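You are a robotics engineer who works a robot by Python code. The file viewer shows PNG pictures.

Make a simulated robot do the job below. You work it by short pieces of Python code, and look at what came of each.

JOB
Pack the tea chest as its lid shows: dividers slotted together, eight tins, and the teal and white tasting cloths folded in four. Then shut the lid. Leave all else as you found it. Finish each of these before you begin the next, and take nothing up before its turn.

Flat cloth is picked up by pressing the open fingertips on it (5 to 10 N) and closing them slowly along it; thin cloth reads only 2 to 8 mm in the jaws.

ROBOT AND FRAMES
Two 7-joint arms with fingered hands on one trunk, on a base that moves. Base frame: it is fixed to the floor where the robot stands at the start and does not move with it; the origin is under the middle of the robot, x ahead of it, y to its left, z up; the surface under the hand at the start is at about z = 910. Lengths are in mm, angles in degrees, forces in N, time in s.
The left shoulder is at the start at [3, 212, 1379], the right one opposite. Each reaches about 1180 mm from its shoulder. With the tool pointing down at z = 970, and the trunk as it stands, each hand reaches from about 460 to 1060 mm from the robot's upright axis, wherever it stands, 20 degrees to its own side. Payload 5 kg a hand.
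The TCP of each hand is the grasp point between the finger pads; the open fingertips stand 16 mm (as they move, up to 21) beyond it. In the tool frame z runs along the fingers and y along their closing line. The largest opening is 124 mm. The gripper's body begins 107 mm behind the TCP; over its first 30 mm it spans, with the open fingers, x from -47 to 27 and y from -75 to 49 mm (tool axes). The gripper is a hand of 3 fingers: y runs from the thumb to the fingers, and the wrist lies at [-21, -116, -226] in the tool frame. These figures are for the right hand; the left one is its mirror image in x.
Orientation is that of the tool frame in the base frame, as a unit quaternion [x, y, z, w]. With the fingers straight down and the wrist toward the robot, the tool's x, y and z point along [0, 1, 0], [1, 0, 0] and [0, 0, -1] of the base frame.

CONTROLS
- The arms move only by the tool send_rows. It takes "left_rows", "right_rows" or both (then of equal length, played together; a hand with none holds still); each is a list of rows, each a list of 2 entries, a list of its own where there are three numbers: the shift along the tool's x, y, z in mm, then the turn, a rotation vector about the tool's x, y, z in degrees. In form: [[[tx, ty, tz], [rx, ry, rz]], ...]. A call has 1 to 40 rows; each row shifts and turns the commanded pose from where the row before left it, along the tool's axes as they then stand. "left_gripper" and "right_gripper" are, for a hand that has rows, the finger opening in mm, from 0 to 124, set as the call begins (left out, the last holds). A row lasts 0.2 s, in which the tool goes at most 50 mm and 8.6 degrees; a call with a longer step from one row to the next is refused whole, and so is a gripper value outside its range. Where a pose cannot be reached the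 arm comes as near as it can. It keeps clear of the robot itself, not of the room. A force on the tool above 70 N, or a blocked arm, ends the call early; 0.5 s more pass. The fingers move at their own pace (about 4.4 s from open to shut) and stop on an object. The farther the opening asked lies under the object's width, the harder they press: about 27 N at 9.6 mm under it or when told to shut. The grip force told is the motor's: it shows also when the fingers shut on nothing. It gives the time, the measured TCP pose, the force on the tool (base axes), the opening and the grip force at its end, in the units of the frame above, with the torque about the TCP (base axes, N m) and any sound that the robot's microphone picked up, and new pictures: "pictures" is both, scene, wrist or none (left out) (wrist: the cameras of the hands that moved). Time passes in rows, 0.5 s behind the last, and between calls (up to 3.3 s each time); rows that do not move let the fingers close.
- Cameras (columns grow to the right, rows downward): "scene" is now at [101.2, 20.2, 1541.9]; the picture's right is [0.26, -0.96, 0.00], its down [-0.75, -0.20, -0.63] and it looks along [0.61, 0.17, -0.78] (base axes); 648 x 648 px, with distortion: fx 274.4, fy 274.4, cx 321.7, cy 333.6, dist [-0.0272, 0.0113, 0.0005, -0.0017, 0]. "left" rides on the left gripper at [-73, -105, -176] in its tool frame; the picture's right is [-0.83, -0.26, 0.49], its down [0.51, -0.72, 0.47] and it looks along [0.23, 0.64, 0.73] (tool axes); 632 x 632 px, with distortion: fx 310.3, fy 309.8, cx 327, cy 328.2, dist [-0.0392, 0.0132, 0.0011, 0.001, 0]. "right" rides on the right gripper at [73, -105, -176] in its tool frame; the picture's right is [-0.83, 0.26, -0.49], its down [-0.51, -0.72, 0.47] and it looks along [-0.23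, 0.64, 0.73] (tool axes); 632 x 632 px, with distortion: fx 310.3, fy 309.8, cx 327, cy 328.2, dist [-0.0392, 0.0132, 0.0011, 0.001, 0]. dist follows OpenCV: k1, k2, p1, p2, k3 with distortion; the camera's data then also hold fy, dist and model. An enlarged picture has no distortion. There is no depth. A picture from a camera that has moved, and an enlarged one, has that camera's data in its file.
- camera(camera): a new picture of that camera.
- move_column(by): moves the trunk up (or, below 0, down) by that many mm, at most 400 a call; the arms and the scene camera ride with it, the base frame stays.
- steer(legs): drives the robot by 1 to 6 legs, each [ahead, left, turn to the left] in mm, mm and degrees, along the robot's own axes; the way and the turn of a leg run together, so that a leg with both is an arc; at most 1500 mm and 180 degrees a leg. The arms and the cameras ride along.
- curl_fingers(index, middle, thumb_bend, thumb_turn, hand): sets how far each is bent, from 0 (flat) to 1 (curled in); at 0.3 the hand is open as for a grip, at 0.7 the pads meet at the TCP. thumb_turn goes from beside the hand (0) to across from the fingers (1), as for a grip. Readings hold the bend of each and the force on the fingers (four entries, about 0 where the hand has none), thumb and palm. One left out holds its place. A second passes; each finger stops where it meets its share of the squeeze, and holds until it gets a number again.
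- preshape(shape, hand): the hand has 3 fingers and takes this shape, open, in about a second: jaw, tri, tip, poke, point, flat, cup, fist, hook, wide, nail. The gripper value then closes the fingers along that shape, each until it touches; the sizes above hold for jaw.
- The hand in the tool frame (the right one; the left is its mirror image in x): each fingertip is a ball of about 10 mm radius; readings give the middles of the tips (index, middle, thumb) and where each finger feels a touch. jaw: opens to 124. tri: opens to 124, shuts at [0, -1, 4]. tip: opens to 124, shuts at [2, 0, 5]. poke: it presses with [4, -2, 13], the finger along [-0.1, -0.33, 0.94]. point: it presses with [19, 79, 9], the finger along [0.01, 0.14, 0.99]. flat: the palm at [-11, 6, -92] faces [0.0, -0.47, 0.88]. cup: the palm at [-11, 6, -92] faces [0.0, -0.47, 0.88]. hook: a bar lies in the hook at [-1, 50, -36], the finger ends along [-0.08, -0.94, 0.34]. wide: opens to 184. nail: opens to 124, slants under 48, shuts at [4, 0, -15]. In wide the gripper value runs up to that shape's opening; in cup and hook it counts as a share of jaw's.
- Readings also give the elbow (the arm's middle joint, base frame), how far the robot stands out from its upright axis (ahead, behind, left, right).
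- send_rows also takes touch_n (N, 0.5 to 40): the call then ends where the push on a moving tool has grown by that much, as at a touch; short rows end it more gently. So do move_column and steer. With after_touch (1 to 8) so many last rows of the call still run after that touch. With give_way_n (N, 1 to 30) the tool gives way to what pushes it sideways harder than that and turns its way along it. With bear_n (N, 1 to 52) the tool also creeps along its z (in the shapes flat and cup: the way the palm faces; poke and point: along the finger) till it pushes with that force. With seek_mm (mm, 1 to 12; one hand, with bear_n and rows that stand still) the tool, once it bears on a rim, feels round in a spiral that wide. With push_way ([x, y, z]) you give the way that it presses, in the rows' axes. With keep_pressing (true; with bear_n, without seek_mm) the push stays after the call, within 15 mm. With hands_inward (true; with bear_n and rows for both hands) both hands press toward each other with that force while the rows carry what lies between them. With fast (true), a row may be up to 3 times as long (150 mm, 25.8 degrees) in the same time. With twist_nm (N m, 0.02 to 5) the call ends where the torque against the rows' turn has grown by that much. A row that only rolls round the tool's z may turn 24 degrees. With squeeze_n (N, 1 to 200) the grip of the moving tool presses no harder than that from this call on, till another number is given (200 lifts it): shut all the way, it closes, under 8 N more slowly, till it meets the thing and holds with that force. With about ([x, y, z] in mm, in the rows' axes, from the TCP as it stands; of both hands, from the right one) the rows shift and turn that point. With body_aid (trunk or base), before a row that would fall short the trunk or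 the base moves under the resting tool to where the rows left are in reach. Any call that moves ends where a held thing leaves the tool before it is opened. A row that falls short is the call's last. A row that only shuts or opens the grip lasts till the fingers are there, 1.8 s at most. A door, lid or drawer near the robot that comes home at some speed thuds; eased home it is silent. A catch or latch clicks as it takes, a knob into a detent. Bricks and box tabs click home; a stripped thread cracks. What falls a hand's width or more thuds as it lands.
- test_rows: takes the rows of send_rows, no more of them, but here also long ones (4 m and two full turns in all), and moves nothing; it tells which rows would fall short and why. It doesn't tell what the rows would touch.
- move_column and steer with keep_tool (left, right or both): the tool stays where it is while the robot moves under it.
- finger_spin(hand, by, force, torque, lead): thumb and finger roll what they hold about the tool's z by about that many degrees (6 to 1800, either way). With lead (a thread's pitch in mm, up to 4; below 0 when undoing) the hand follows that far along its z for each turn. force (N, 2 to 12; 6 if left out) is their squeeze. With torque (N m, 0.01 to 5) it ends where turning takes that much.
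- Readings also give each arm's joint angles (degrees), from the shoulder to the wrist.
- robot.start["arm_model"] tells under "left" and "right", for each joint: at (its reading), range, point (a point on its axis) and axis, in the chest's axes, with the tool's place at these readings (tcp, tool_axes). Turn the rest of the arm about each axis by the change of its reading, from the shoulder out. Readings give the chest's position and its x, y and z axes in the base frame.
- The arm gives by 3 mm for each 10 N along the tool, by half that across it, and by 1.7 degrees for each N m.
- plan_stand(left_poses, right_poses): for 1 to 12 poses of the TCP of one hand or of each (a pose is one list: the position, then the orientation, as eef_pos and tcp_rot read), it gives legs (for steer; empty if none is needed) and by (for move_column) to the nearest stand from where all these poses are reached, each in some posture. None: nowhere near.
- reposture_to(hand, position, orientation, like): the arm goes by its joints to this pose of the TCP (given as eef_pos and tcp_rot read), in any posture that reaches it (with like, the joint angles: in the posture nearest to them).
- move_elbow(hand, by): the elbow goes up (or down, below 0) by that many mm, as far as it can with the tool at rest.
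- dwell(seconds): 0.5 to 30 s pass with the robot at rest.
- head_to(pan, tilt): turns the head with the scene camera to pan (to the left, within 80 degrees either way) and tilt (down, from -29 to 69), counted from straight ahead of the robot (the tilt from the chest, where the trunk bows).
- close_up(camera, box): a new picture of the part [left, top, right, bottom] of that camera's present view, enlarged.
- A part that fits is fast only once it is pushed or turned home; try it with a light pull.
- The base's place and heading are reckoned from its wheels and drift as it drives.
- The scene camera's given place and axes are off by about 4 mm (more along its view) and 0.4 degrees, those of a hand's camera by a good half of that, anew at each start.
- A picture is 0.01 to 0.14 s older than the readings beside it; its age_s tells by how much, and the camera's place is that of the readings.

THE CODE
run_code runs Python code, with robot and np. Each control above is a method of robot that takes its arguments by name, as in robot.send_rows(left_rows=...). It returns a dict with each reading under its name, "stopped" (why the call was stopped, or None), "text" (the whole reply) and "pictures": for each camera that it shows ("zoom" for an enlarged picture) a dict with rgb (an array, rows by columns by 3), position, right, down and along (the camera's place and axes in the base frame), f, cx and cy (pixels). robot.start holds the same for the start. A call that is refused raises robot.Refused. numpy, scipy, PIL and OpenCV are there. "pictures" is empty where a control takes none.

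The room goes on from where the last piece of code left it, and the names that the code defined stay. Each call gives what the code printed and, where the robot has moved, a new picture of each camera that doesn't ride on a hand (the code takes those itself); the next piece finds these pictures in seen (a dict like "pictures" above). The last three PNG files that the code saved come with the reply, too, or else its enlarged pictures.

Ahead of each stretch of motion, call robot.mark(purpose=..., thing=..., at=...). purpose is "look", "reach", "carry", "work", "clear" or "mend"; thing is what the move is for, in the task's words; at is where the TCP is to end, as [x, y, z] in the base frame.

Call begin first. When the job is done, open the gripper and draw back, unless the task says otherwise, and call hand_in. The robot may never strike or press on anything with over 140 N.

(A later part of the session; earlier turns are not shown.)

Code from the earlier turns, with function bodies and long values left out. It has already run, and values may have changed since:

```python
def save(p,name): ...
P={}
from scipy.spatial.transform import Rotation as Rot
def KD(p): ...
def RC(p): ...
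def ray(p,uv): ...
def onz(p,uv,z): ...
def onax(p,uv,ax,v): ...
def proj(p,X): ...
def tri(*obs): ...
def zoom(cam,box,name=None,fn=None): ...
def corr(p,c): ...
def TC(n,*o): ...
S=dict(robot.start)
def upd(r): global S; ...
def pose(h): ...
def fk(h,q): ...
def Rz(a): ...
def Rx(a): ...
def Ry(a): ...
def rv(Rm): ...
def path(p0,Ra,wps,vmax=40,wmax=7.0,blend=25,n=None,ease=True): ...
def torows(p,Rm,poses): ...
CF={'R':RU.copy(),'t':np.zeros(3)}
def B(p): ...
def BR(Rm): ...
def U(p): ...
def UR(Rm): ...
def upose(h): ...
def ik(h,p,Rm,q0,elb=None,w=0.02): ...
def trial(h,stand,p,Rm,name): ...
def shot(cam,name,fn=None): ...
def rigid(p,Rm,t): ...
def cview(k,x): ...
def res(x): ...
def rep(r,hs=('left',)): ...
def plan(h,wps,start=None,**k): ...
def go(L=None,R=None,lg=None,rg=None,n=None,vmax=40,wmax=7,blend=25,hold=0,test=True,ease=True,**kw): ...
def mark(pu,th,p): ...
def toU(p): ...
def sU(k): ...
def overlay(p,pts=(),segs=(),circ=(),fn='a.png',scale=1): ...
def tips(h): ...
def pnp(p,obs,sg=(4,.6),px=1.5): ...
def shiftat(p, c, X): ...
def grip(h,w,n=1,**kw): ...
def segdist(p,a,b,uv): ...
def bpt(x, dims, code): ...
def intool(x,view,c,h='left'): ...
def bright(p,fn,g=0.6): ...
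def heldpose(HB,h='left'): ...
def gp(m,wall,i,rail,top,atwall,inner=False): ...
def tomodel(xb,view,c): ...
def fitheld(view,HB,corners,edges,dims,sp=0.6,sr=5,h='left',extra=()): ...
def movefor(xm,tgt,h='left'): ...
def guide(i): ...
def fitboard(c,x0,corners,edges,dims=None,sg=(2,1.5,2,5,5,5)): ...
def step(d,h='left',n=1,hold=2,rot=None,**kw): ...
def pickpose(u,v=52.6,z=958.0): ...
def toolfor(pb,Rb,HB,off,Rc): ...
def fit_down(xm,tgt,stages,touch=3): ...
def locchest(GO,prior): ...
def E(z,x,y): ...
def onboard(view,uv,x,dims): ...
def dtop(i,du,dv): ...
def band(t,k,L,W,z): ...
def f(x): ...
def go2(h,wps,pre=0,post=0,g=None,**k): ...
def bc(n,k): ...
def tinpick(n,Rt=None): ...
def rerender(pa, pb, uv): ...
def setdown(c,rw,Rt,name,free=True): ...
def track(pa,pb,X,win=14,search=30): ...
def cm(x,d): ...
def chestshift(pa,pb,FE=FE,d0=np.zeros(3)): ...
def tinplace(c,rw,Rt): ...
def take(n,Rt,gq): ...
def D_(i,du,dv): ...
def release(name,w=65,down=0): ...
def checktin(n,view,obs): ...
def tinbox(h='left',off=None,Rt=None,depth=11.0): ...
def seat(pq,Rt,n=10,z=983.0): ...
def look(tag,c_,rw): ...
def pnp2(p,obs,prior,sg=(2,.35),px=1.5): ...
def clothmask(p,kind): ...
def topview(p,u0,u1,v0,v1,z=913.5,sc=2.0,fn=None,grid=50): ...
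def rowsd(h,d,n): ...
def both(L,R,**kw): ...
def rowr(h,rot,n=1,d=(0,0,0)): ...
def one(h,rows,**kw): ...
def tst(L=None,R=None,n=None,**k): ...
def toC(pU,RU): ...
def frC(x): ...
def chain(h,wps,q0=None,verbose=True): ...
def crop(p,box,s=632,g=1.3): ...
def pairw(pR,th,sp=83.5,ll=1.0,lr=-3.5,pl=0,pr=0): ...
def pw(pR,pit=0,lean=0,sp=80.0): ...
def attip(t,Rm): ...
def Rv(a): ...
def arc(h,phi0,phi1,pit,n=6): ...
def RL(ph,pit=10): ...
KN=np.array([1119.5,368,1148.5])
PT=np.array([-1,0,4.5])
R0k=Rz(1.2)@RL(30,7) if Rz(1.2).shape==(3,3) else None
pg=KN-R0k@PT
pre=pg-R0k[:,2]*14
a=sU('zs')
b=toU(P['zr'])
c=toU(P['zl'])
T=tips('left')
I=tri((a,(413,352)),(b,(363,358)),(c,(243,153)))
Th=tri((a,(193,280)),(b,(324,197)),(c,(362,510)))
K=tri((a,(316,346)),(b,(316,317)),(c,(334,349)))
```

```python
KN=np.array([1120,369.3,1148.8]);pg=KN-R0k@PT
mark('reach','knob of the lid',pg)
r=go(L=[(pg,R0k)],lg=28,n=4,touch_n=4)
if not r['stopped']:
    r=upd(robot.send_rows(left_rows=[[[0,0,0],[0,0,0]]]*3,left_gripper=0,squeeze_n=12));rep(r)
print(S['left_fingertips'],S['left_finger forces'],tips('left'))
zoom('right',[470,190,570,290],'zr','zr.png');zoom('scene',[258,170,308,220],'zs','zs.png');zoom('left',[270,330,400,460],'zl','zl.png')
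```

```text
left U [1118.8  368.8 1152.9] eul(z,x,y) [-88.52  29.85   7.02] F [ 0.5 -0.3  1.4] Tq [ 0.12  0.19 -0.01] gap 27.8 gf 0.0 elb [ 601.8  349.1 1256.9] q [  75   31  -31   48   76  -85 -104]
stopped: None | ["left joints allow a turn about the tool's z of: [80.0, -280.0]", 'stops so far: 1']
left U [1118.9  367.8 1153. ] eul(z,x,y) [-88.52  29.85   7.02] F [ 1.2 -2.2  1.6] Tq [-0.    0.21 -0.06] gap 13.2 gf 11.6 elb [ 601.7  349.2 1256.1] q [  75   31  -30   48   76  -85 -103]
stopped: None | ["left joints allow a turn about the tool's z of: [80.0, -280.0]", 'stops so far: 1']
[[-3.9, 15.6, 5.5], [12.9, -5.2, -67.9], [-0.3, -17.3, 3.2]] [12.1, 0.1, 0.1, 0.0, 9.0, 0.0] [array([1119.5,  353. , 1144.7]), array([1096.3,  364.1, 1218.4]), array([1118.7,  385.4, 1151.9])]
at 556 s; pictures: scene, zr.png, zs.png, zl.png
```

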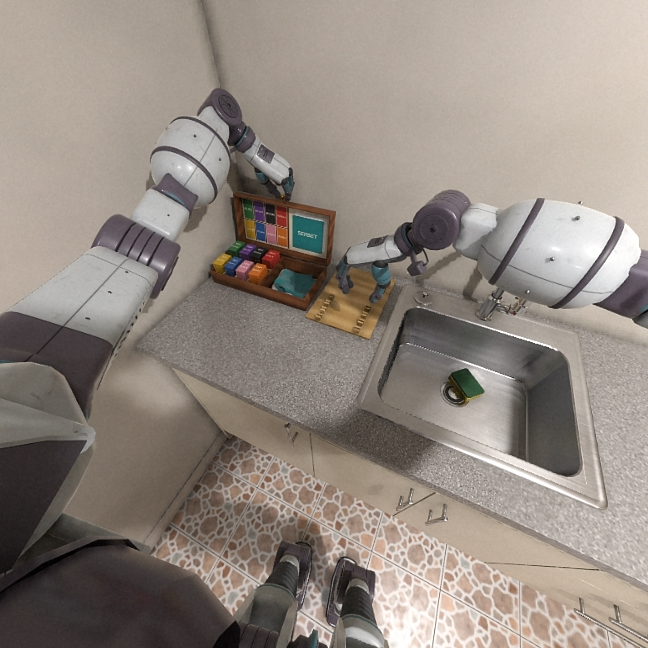

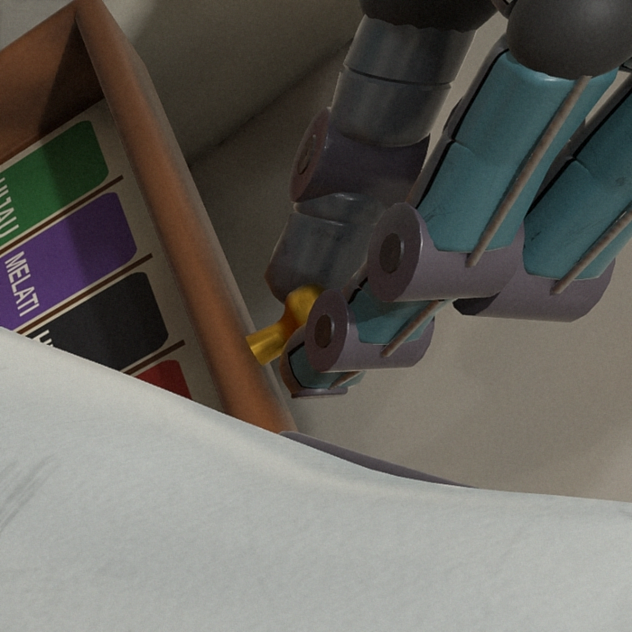

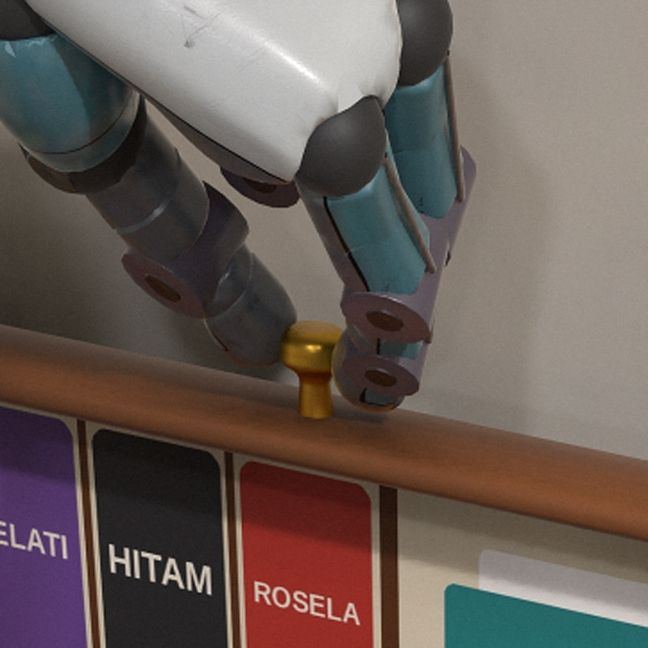

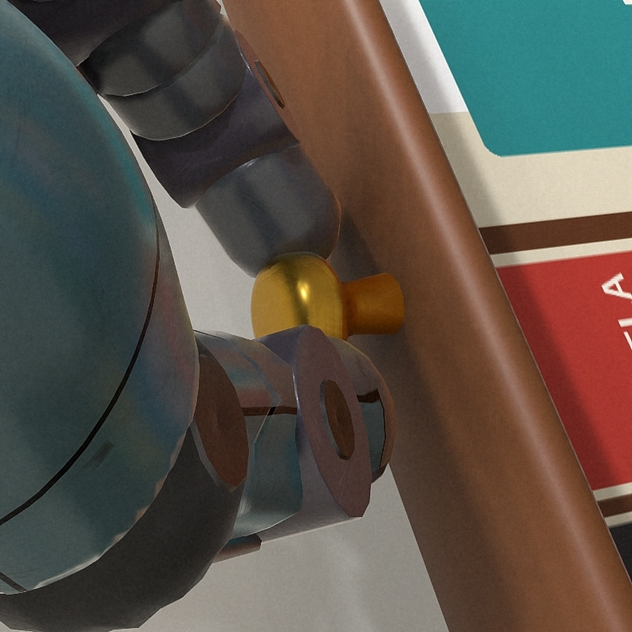

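```python
PT=np.array([-2.1,-0.8,4.3]);p_,R_=upose('left');KS=p_+R_@PT;print(KS)
HG=np.array([1071,KS[1]-1,961.]);AX=Rz(1.2)@np.array([0,1.,0]);RS=R_.copy()
def rot(a):return Rot.from_rotvec(np.radians(a)*AX).as_matrix()
def lidpose(t,dr=0,off=(0,0,0)):
    r_=KS-HG;r_=r_*(1+dr/np.linalg.norm(r_));k=HG+rot(-t)@r_+np.array(off);Rm=rot(-t*0.28)@RS
    return k-Rm@PT,Rm
print([lidpose(t)[0] for t in(0,30,60,100)]);print(lidpose(100)[1][:,2])
print(tst([lidpose(t) for t in range(5,101,5)],vmax=15,blend=5))
mark('work','lid of the tea chest',lidpose(35)[0])
r=go(L=[lidpose(t) for t in np.arange(2.5,35.1,2.5)],vmax=13,blend=3,hold=2)
print(S['left_fingertips'],S['left_finger forces'],CF['R']@np.array(S['left_mean force']))
zoom('scene',[200,150,350,300],'zs','zs.png');zoom('left',[270,330,400,460],'zl','zl.png')
```

```text
[1119.1  369.2 1148.3]
[array([1118.9,  367.8, 1153. ]), array([1018.1,  365.7, 1151.9]), array([ 931.3,  363.9, 1100.7]), array([875.8, 362.7, 979.8])]
[ 0.8  0.1 -0.5]
every row is in reach
left fingertips at the last pose, as now bent (base frame): [[809.0, 494.0, 974.0], [753.0, 494.0, 1028.0], [800.0, 524.0, 980.0]]
left U [1001.7  364.2 1147.9] eul(z,x,y) [-88.28  39.93   6.49] F [ 0.4 -5.7  3.3] Tq [-0.01  0.25 -0.1 ] gap 12.8 gf 12.5 elb [ 456.4  430.  1169.9] q [ 53  46 -22  83  83 -77 -95]
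stopped: None | ["left joints allow a turn about the tool's z of: [120.0, -340.0]", 'stops so far: 1']
[[-2.9, 16.6, 5.9], [13.4, -3.0, -71.2], [0.8, -15.7, 2.9]] [13.7, 0.0, 0.0, 0.0, 8.3, 0.1] [ 0.5 -5.8  3. ]
at 559 s; pictures: scene, zs.png, zl.png
```

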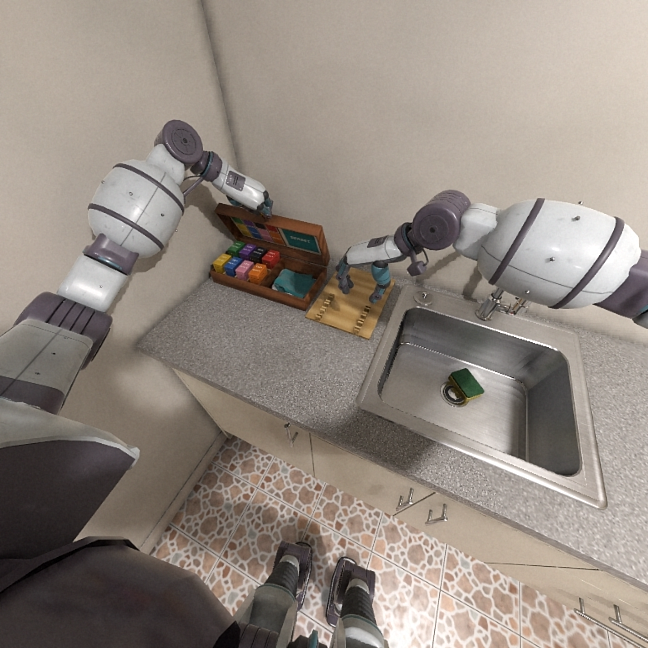

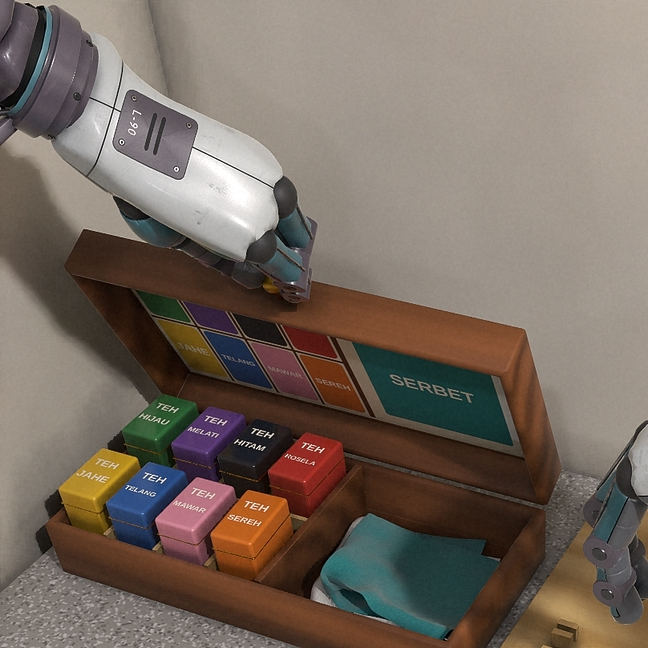

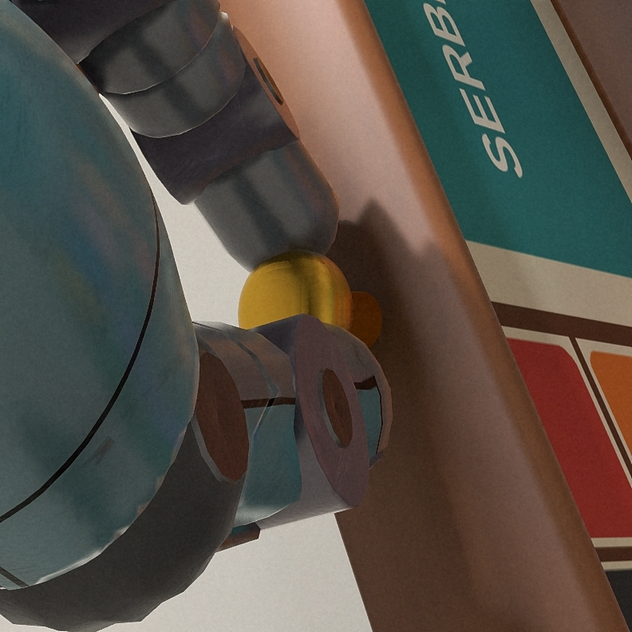

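```python
def offv(t):return (0,-np.interp(t,[35,42,100],[1,3,4.5]),0)
ts=np.arange(37.5,80.1,2.5)
chain('left',[lidpose(t,0.5,offv(t)) for t in(60,80,100)])
mark('work','lid of the tea chest',lidpose(80,0.5,offv(80))[0])
r=go(L=[lidpose(t,0.5,offv(t)) for t in ts],vmax=13,blend=3,hold=2)
print(S['left_fingertips'],S['left_finger forces'],CF['R']@np.array(S['left_mean force']))
zoom('scene',[190,190,340,340],'zs','zs.png');zoom('left',[270,330,400,460],'zl','zl.png');zoom('right',[280,120,460,300],'zr','zr.png')
```

```text
left [ 931.  360. 1101.] err 0.0 0.0 q [ 35  51 -13  97  85 -66 -97] elb [ 354.  448. 1129.] wr [ 770.  444. 1280.]
left [ 892.  359. 1045.] err 0.0 0.0 q [  21   51   -5  102   86  -58 -105] elb [ 286.  440. 1097.] wr [ 715.  442. 1208.]
left [875. 358. 980.] err 0.0 0.0 q [  11   47   -1  101   88  -51 -116] elb [ 246.  411. 1059.] wr [ 683.  441. 1124.]
left U [ 890.3  359.5 1046.1] eul(z,x,y) [-88.8   52.11   7.2 ] F [-4.6 -4.9  2.6] Tq [-0.07  0.17 -0.14] gap 11.1 gf 11.7 elb [ 282.5  450.7 1110. ] q [  21   54   -7  102   87  -56 -104]
stopped: None | ["left joints allow a turn about the tool's z of: [190.0, -360.0]", 'stops so far: 1']
[[-1.4, 14.7, 6.2], [13.4, -3.0, -71.2], [-2.2, -16.0, 2.8]] [13.2, 0.0, 0.0, 0.0, 8.7, 0.0] [-4.7 -4.9  3. ]
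at 562 s; pictures: scene, zs.png, zl.png, zr.png
```

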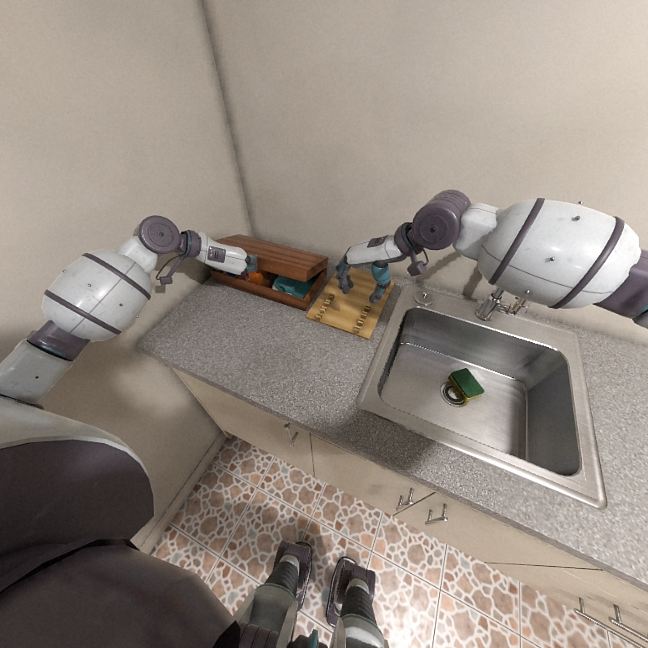

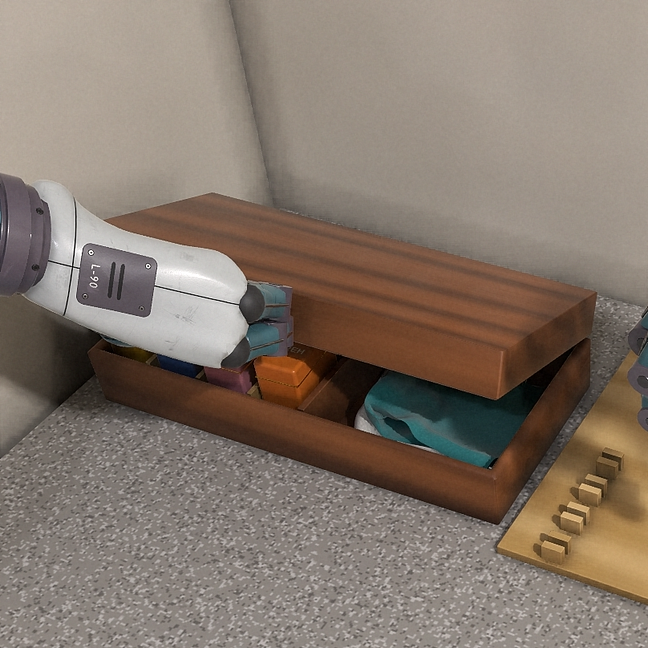

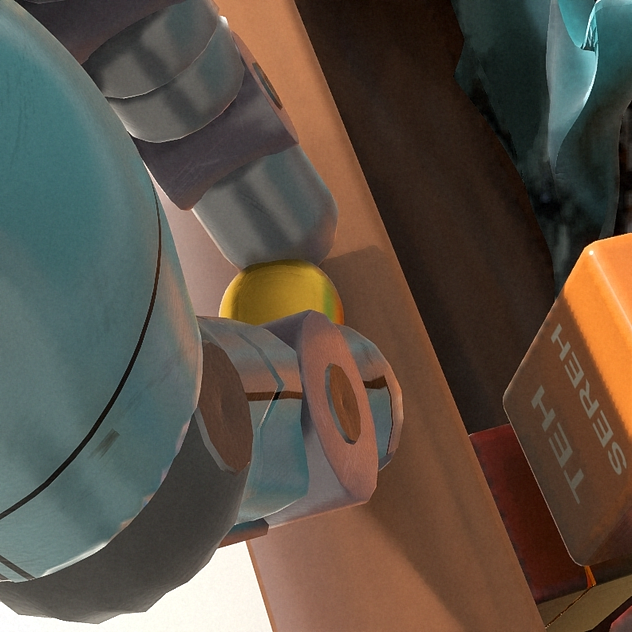

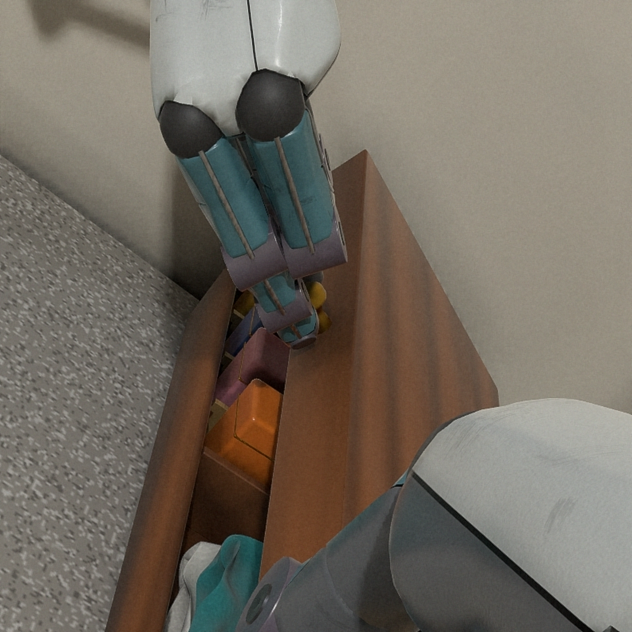

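```python
def offv(t):return (0,-np.interp(t,[80,85,100],[4,5.5,6]),0)
def drr(t):return np.interp(t,[80,85,100],[0.5,2.3,3])
mark('work','lid of the tea chest',lidpose(101,3,offv(101))[0])
r=go(L=[lidpose(t,drr(t),offv(t)) for t in np.arange(82,104.1,2)],vmax=5,blend=2,touch_n=4)
print(r['text'][-500:])
print(S['left_fingertips'],S['left_finger forces'])
zoom('scene',[190,200,340,350],'zs','zs.png');zoom('left',[270,330,400,460],'zl','zl.png');zoom('right',[280,160,440,320],'zr','zr.png')
```

```text
left U [ 887.8  358.6 1041.1] eul(z,x,y) [-88.52  53.12   6.87] F [-3.6 -1.7  2.2] Tq [ 0.03  0.27 -0.11] gap 10.8 gf 11.5 elb [ 276.   448.6 1106.3] q [  20   53   -7  102   88  -54 -106]
stopped: stopped in row 4 (left hand): the force on the tool changed by as much as was asked; the commanded pose now lies on the row's line, as far along as the tool got | ["left joints allow a turn about the tool's z of: [190.0, -360.0]", 'stops so far: 1', "stopped in row 4 (left hand): the force on the tool changed by as much as was asked; the commanded pose now lies on the row's line, as far along as the tool got"]
the tool's z of: [190.0, -360.0]
trunk travel left (down, up): [-565.0, -1.0]
robot x, y, heading: [297.7, -106.0, 19.6]
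stands out: [710.0, 260.0, 680.0, 540.0]
chest position: [279.7, -110.7, 1382.1]
chest axes: [[0.9371, 0.3311, -0.1107], [-0.3331, 0.9429, 0.0002], [0.1045, 0.0367, 0.9938]]
head pan, tilt: [15.3, 50.9]
stops so far: 1
stopped in row 4 (left hand): the force on the tool changed by as much as was asked; the commanded pose now lies on the row's line, as far along as the tool got
[[-3.3, 14.6, 5.2], [13.4, -3.0, -71.2], [-0.8, -16.2, 3.2]] [10.9, 0.1, 0.0, 0.0, 10.0, 0.1]
at 564 s; pictures: scene, zs.png, zl.png, zr.png
```

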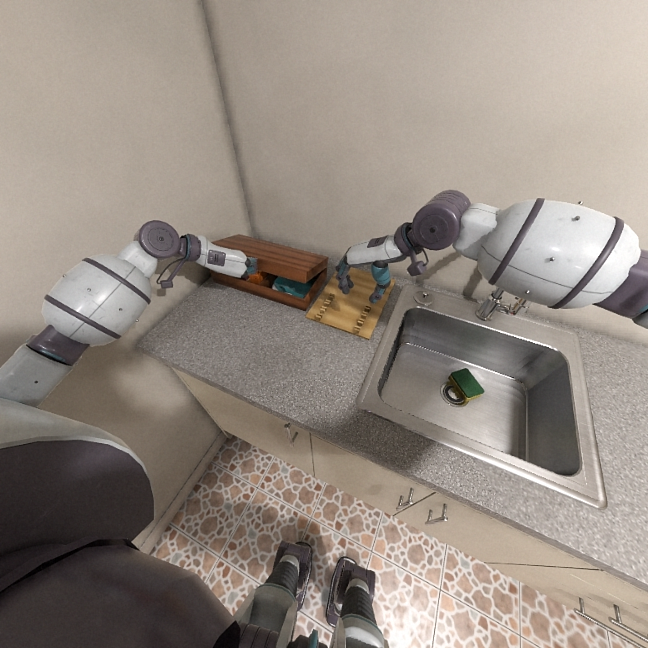

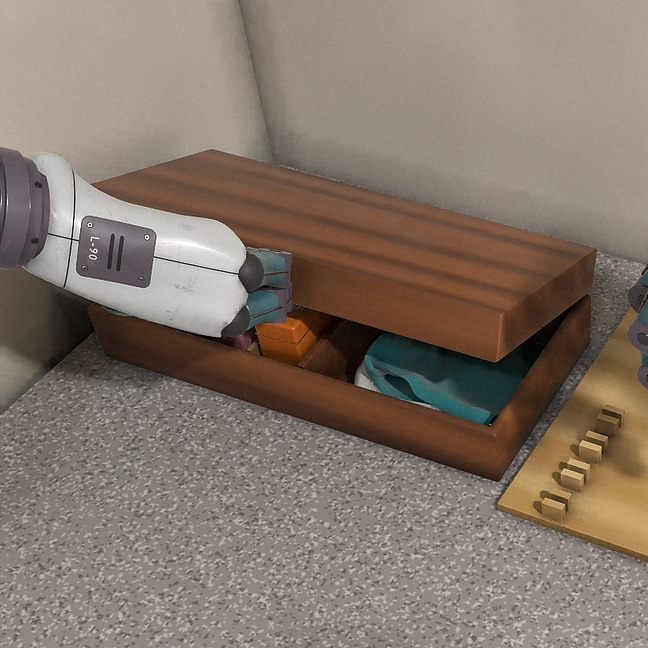

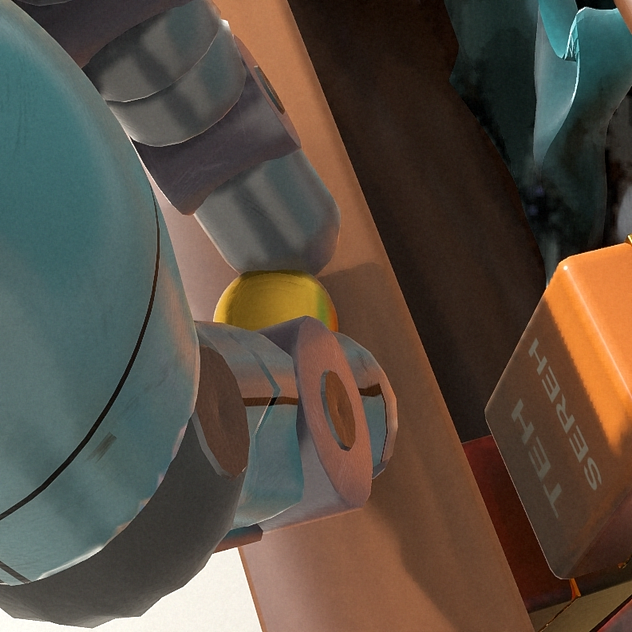

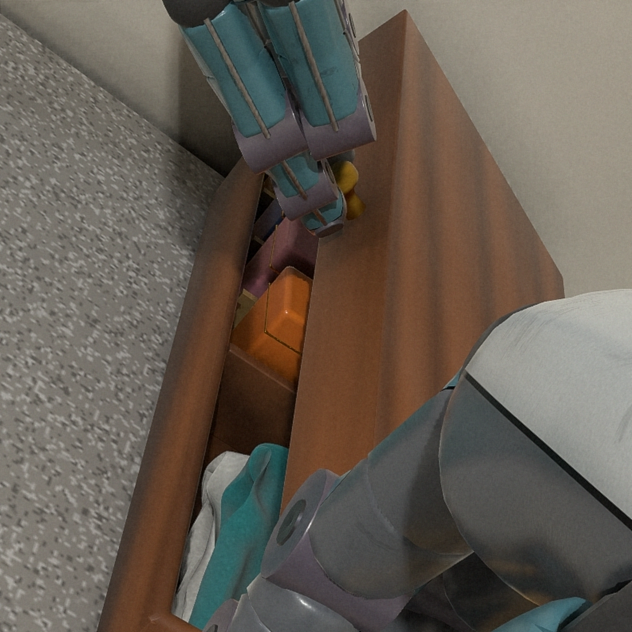

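```python
zoom('right',[340,185,390,235],'zr','zr.png');bright(P['zr'],'zr.png',0.7)
b=toU(P['zr']);c=toU(P['zl']);T=tips('left');print(T)
for p in(b,c):print(proj(p,[T[0],T[2],(T[0]+T[2])/2]))
shot('left','l','l.png')
```

```text
[array([ 891.7,  344.9, 1034.3]), array([ 839.1,  351.8, 1094.5]), array([ 887.8,  375.1, 1039.7])]
[[229.  407.6]
 [254.3 239.3]
 [241.8 322.2]]
[[279.4 215.7]
 [316.4 403.5]
 [297.  305.1]]
at 564 s; pictures: zr.png, l.png
```

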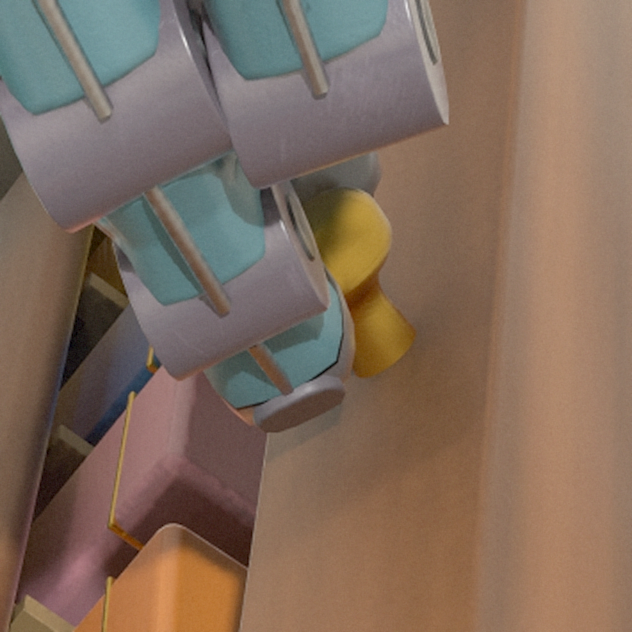

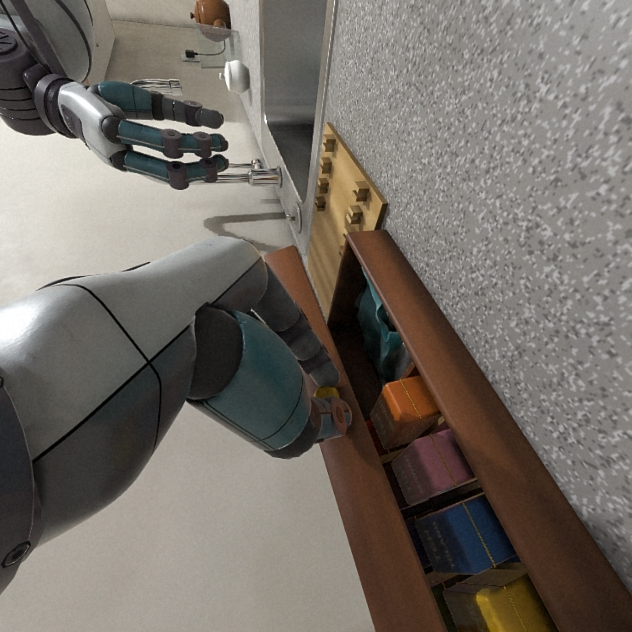

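```python
p_,R_=upose('left');H2=np.array([1068.5,360,961.]);pc=p_+R_@PT
def lp2(t):
    k=H2+rot(-t)@(pc-H2);Rm=rot(-t*0.8)@R_
    return k-Rm@PT,Rm
W=[lp2(t) for t in np.arange(2,23.1,1.5)]
print(W[-1]);chain('left',[W[-1]]);print(tst(W,vmax=5,blend=2))
mark('work','lid of the tea chest',lp2(19)[0])
r=go(L=W,vmax=5,blend=2,touch_n=5)
print(S['left_fingertips'],S['left_finger forces'])
zoom('scene',[190,200,340,350],'zs','zs.png');shot('left','l','l.png');zoom('right',[280,160,440,320],'zr','zr.png')
```

```text
(array([871.1, 358.3, 964.4]), array([[ 0.3,  0.1,  0.9],
       [ 0. , -1. ,  0.1],
       [ 0.9, -0. , -0.3]]))
left [871. 358. 964.] err 0.0 0.0 q [   5   39    5  100   96  -45 -138] elb [ 217.  362. 1011.] wr [ 650.  441. 1060.]
every row is in reach
left fingertips at the last pose, as now bent (base frame): [[806.0, 490.0, 963.0], [738.0, 484.0, 1003.0], [796.0, 518.0, 966.0]]
left U [ 876.7  358.  1010.6] eul(z,x,y) [-88.95  62.67   7.03] F [-1.4 -3.5  0.3] Tq [ 0.03  0.2  -0.11] gap 10.0 gf 11.3 elb [ 236.6  421.  1069.1] q [  10   49    0  103   91  -47 -120]
stopped: stopped in row 11 (left hand): the force on the tool changed by as much as was asked; the commanded pose now lies on the row's line, as far along as the tool got | ["left joints allow a turn about the tool's z of: [210.0, -360.0]", 'stops so far: 1', "stopped in row 11 (left hand): the force on the tool changed by as much as was asked; the commanded pose now lies on the row's line, as far along as the tool got"]
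[[-2.7, 13.0, 6.1], [13.4, -3.0, -71.2], [0.5, -14.9, 2.6]] [11.0, 0.0, 0.0, 0.0, 7.4, 0.0]
at 567 s; pictures: scene, zs.png, l.png, zr.png
```

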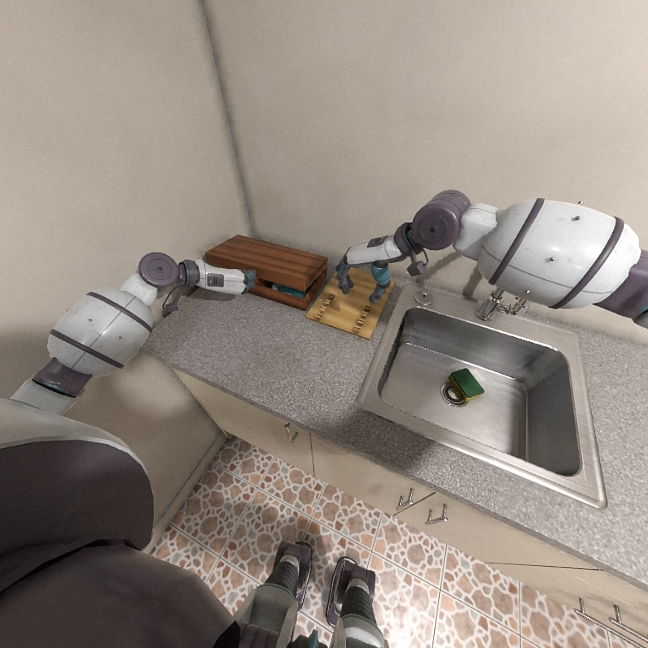

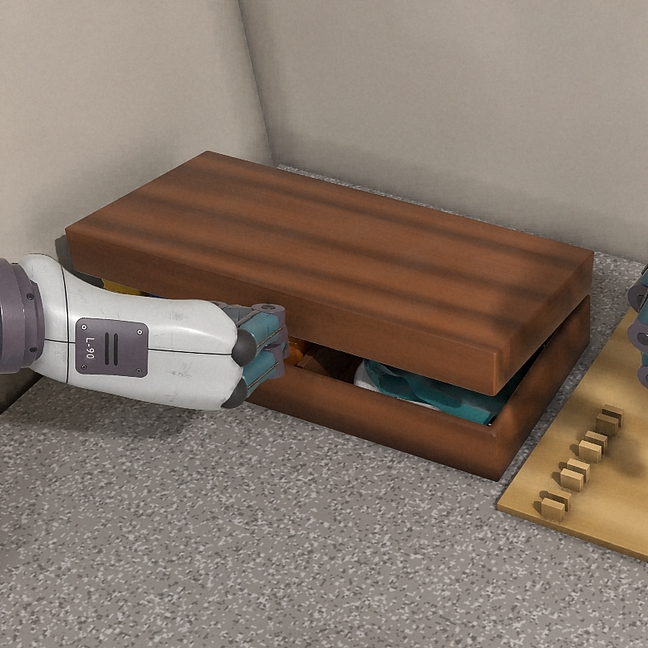

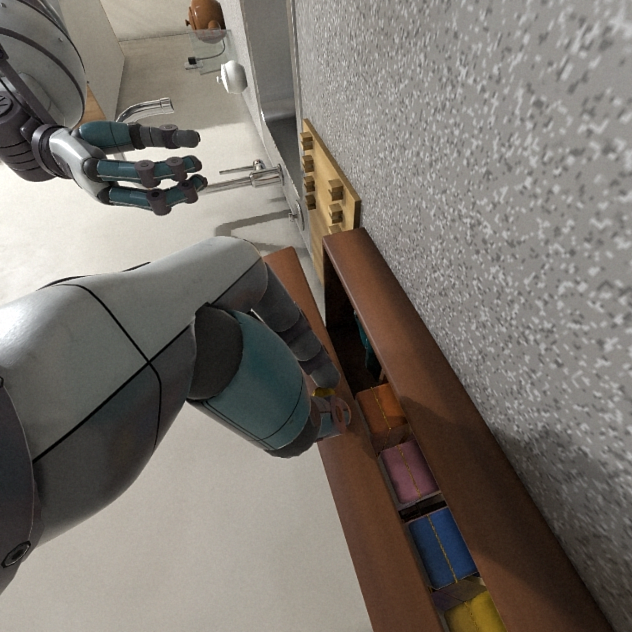

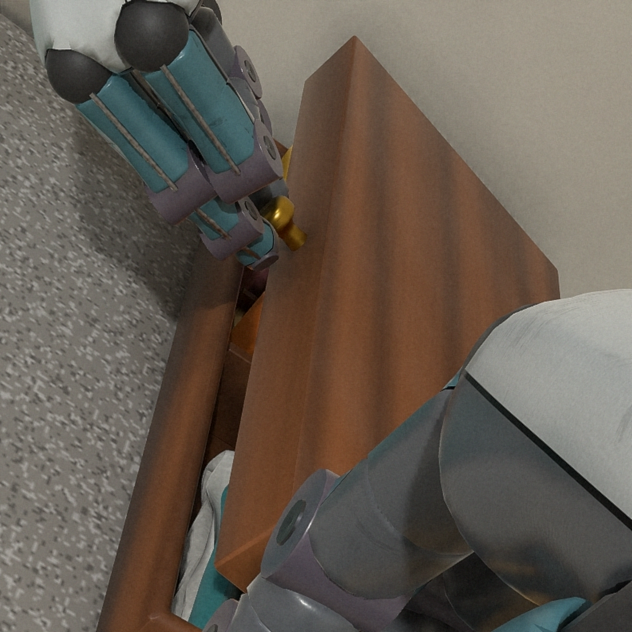

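```python
print(r['text'])
zoom('left',[330,360,550,632],'zl','zl.png');bright(P['zl'],'zl.png',0.6)
zoom('left',[300,230,460,420],'zl2','zl2.png');bright(P['zl2'],'zl2.png',0.6)
zoom('right',[320,180,380,260],'zr','zr.png');bright(P['zr'],'zr.png',0.7)
```

```text
clock: 566.4
left_eef_pos: [803.4, 501.3, 1010.6]
left_tcp_rot: [0.846, 0.112, 0.512, -0.101]
left_force: [-0.8, -3.7, 0.3]
left_torque: [0.0, 0.2, -0.11]
left_finger_gap: 10.0
left_finger_force: 11.3
left_shape: tip
left_bend: [0.67, 1.0, 0.66, 1.0]
left_finger forces: [11.0, 0.0, 0.0, 0.0, 7.4, 0.0]
left_fingertips: [[-2.7, 13.0, 6.1], [13.4, -3.0, -71.2], [0.5, -14.9, 2.6]]
left_touch: [[0.8, 7.3, 7.2], -, [1.5, -6.9, 4.3]]
left_joint angles: [10.1, 49.0, -0.5, 103.3, 91.1, -46.7, -119.5]
left_elbow: [161.9, 455.0, 1069.1]
right_eef_pos: [855.6, 157.1, 1080.2]
right_tcp_rot: [-0.042, 0.998, 0.028, 0.025]
right_force: [0.0, -0.2, -0.7]
right_torque: [0.07, 0.01, 0.01]
right_finger_gap: 48.0
right_finger_force: 0.0
right_shape: jaw
right_bend: [0.54, 0.54, 0.56, 1.0]
right_finger forces: [0.0, 0.0, 0.1, 0.0, 0.1, 0.0]
right_fingertips: [[9.2, 33.9, 5.2], [-16.1, 35.6, 5.1], [0.4, -35.8, 3.8]]
right_joint angles: [85.0, 36.3, -85.3, 106.0, 82.6, -50.3, -7.8]
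right_elbow: [830.7, -410.1, 1302.1]
left joints allow a turn about the tool's z of: [210.0, -360.0]
trunk travel left (down, up): [-565.0, -1.0]
robot x, y, heading: [297.7, -106.0, 19.6]
stands out: [700.0, 260.0, 670.0, 540.0]
chest position: [280.5, -110.7, 1382.4]
chest axes: [[0.937, 0.3311, -0.1113], [-0.3332, 0.9429, 0.0004], [0.105, 0.0367, 0.9938]]
head pan, tilt: [15.3, 50.9]
stops so far: 1
stopped in row 11 (left hand): the force on the tool changed by as much as was asked; the commanded pose now lies on the row's line, as far along as the tool got
at 567 s; pictures: zl.png, zl2.png, zr.png
```

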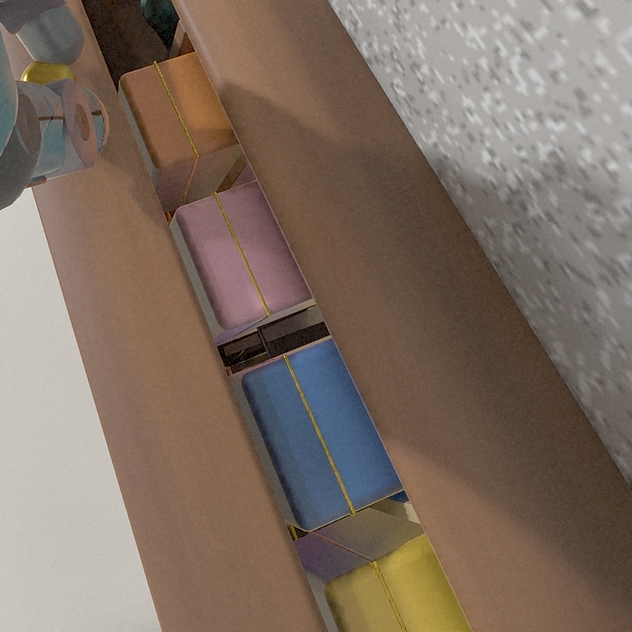

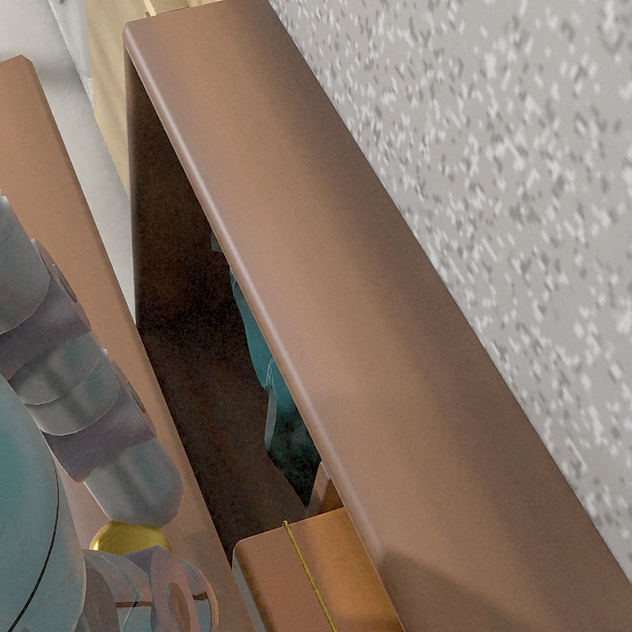

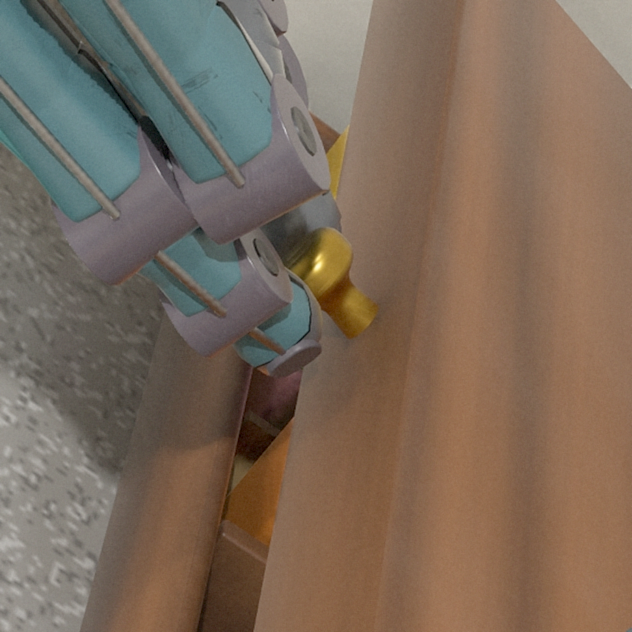

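```python
from PIL import Image
im=Image.fromarray(P['z1']['rgb'][448:648,0:260]).resize((1040,800),Image.LANCZOS);im.save('crop.png')
zoom('scene',[200,245,270,315],'zs3','zs3.png');bright(P['zs3'],'zs3.png',0.7)
```

```text
at 567 s; pictures: crop.png, zs3.png
```

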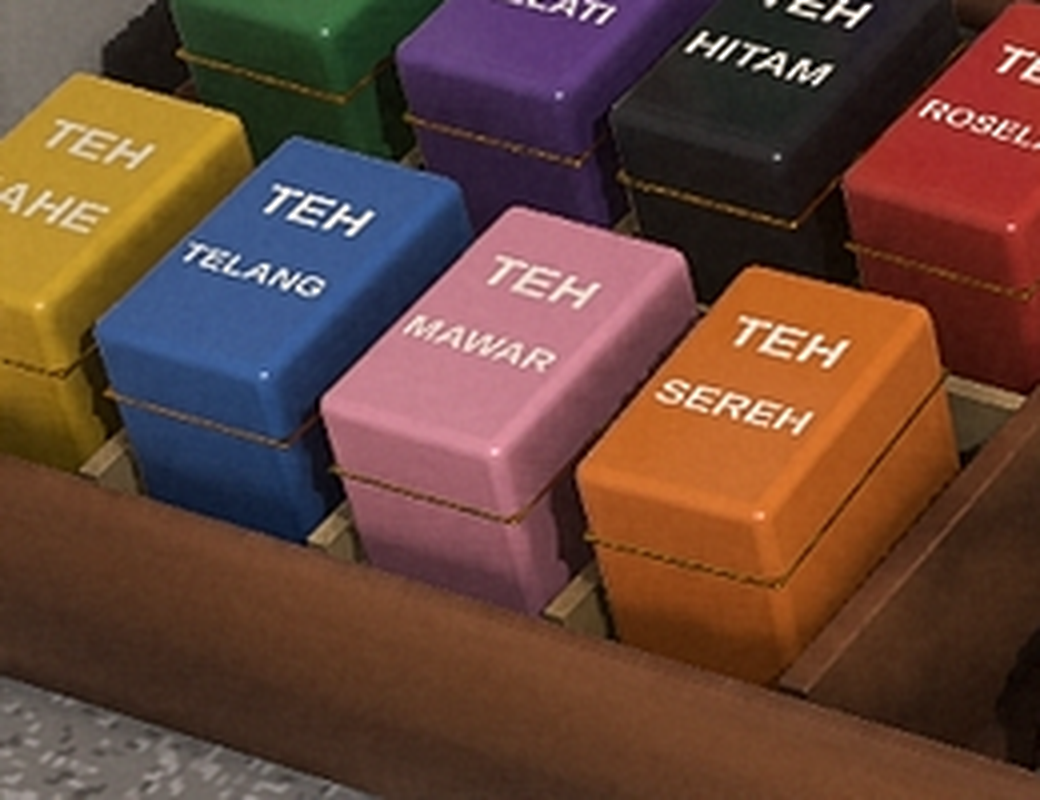

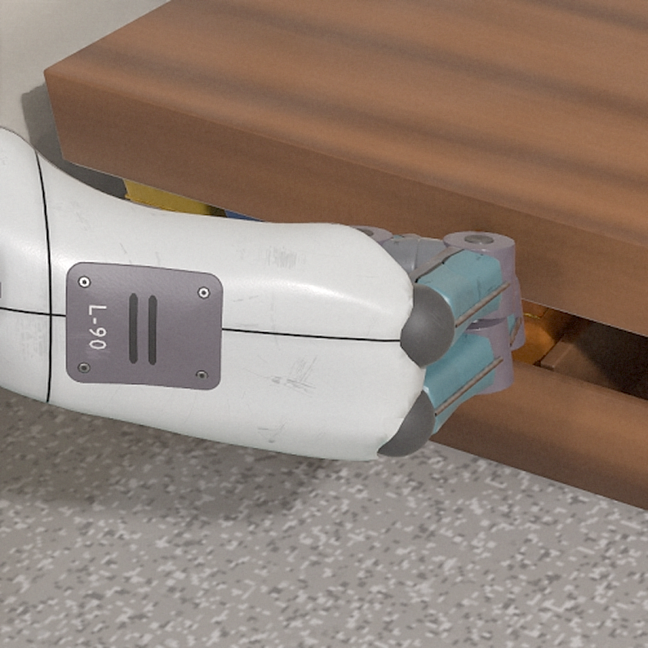

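```python
a=sU('z1');c=toU(P['zl'])
f=lambda x,y:(x/4-0.375,448+y/4-0.375)
pts={'blueL':(f(107,393),(353,516)),'blueR':(f(287,446),(286,356)),'pinkL':(f(333,469),(268,316)),'pinkR':(f(517,521),(216,194)),'orL':(f(586,537),(198,157)),'orR':(f(783,584),(156,62)),'yelR':(f(65,372),(374,561))}
for k,(p,q) in pts.items():print(k,tri((a,p),(c,q)),onz(a,p,972))
for p in[f(0,449),f(400,558),f(780,688),f(1039,775)]:print('inner rim',onz(a,p,961))
print(c['position'])
for q in[(170,225),(325,632),(178,0),(470,632)]:
    o,d=ray(c,q);print(q,[np.round(o+d*(u-o[0])/d[0],1) for u in(893,901)])
```

```text
blueL (array([903.4, 483.3, 975.4]), array([0.9, 0.9])) [907.3 488.1 972. ]
blueR (array([905.2, 448.1, 974.1]), array([1.2, 1.2])) [908.3 451.8 972. ]
pinkL (array([903.4, 437.6, 974.4]), array([0.9, 0.9])) [906.5 441.2 972. ]
pinkR (array([905.5, 402.7, 973.3]), array([1.2, 1.2])) [907.9 405.4 972. ]
orL (array([906.8, 390.2, 973.3]), array([1.1, 1.1])) [909.2 392.7 972. ]
orR (array([910.4, 354.5, 972.5]), array([1.5, 1.5])) [912.6 356.6 972. ]
yelR (array([905. , 492.9, 975.1]), array([1.3, 1.3])) [908.9 498.2 972. ]
inner rim [897.6 507.  961. ]
inner rim [902.1 427.8 961. ]
inner rim [900.7 351.8 961. ]
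inner rim [900.1 302.3 961. ]
[ 676.5  437.7 1032.6]
(170, 225) [array([893. , 407.4, 991.9]), array([901. , 406.3, 990.4])]
(325, 632) [array([893. , 495.9, 993.9]), array([901. , 498. , 992.5])]
(178, 0) [array([893. , 341.2, 959.5]), array([901. , 337.6, 956.8])]
(470, 632) [array([893. , 506. , 963.8]), array([901. , 508.5, 961.2])]
at 567 s; pictures: none, as the robot has not moved
```

```python
p_,R_=upose('left');pc=p_+R_@PT;print(pc)
def lp3(t):
    k=H2+rot(-t)@(pc-H2)+[0.08*t,-0.08*t,0];Rm=rot(-t*0.4)@R_
    return k-Rm@PT,Rm
W=[lp3(t) for t in np.arange(1.5,12.1,1.5)]
print(W[-1][0])
mark('work','lid of the tea chest',lp3(10)[0])
r=go(L=W,vmax=4,blend=2,touch_n=5)
print(S['left_fingertips'],S['left_finger forces'],S['left_touch'])
zoom('scene',[190,200,340,350],'zs','zs.png');shot('left','l','l.png');zoom('right',[280,160,440,320],'zr','zr.png')
```

```text
[ 879.4  359.4 1006.8]
[872.  356.9 970. ]
left U [874.5 359.2 972.6] eul(z,x,y) [-89.28  67.9    7.51] F [0.1 2.  0.2] Tq [ 0.01  0.2  -0.09] gap 1.1 gf 11.7 elb [ 222.1  389.9 1036.2] q [   7   44    2  101   94  -44 -132]
stopped: None | ["left joints allow a turn about the tool's z of: [220.0, -130.0]", 'stops so far: 1']
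[[-5.8, 5.4, 4.4], [13.3, -4.2, -65.9], [-1.4, -9.7, 3.1]] [0.0, 0.1, 0.1, 0.0, 0.1, 0.0] [[0.8, 7.3, 7.2], None, [1.5, -6.9, 4.3]]
at 570 s; pictures: scene, zs.png, l.png, zr.png
```

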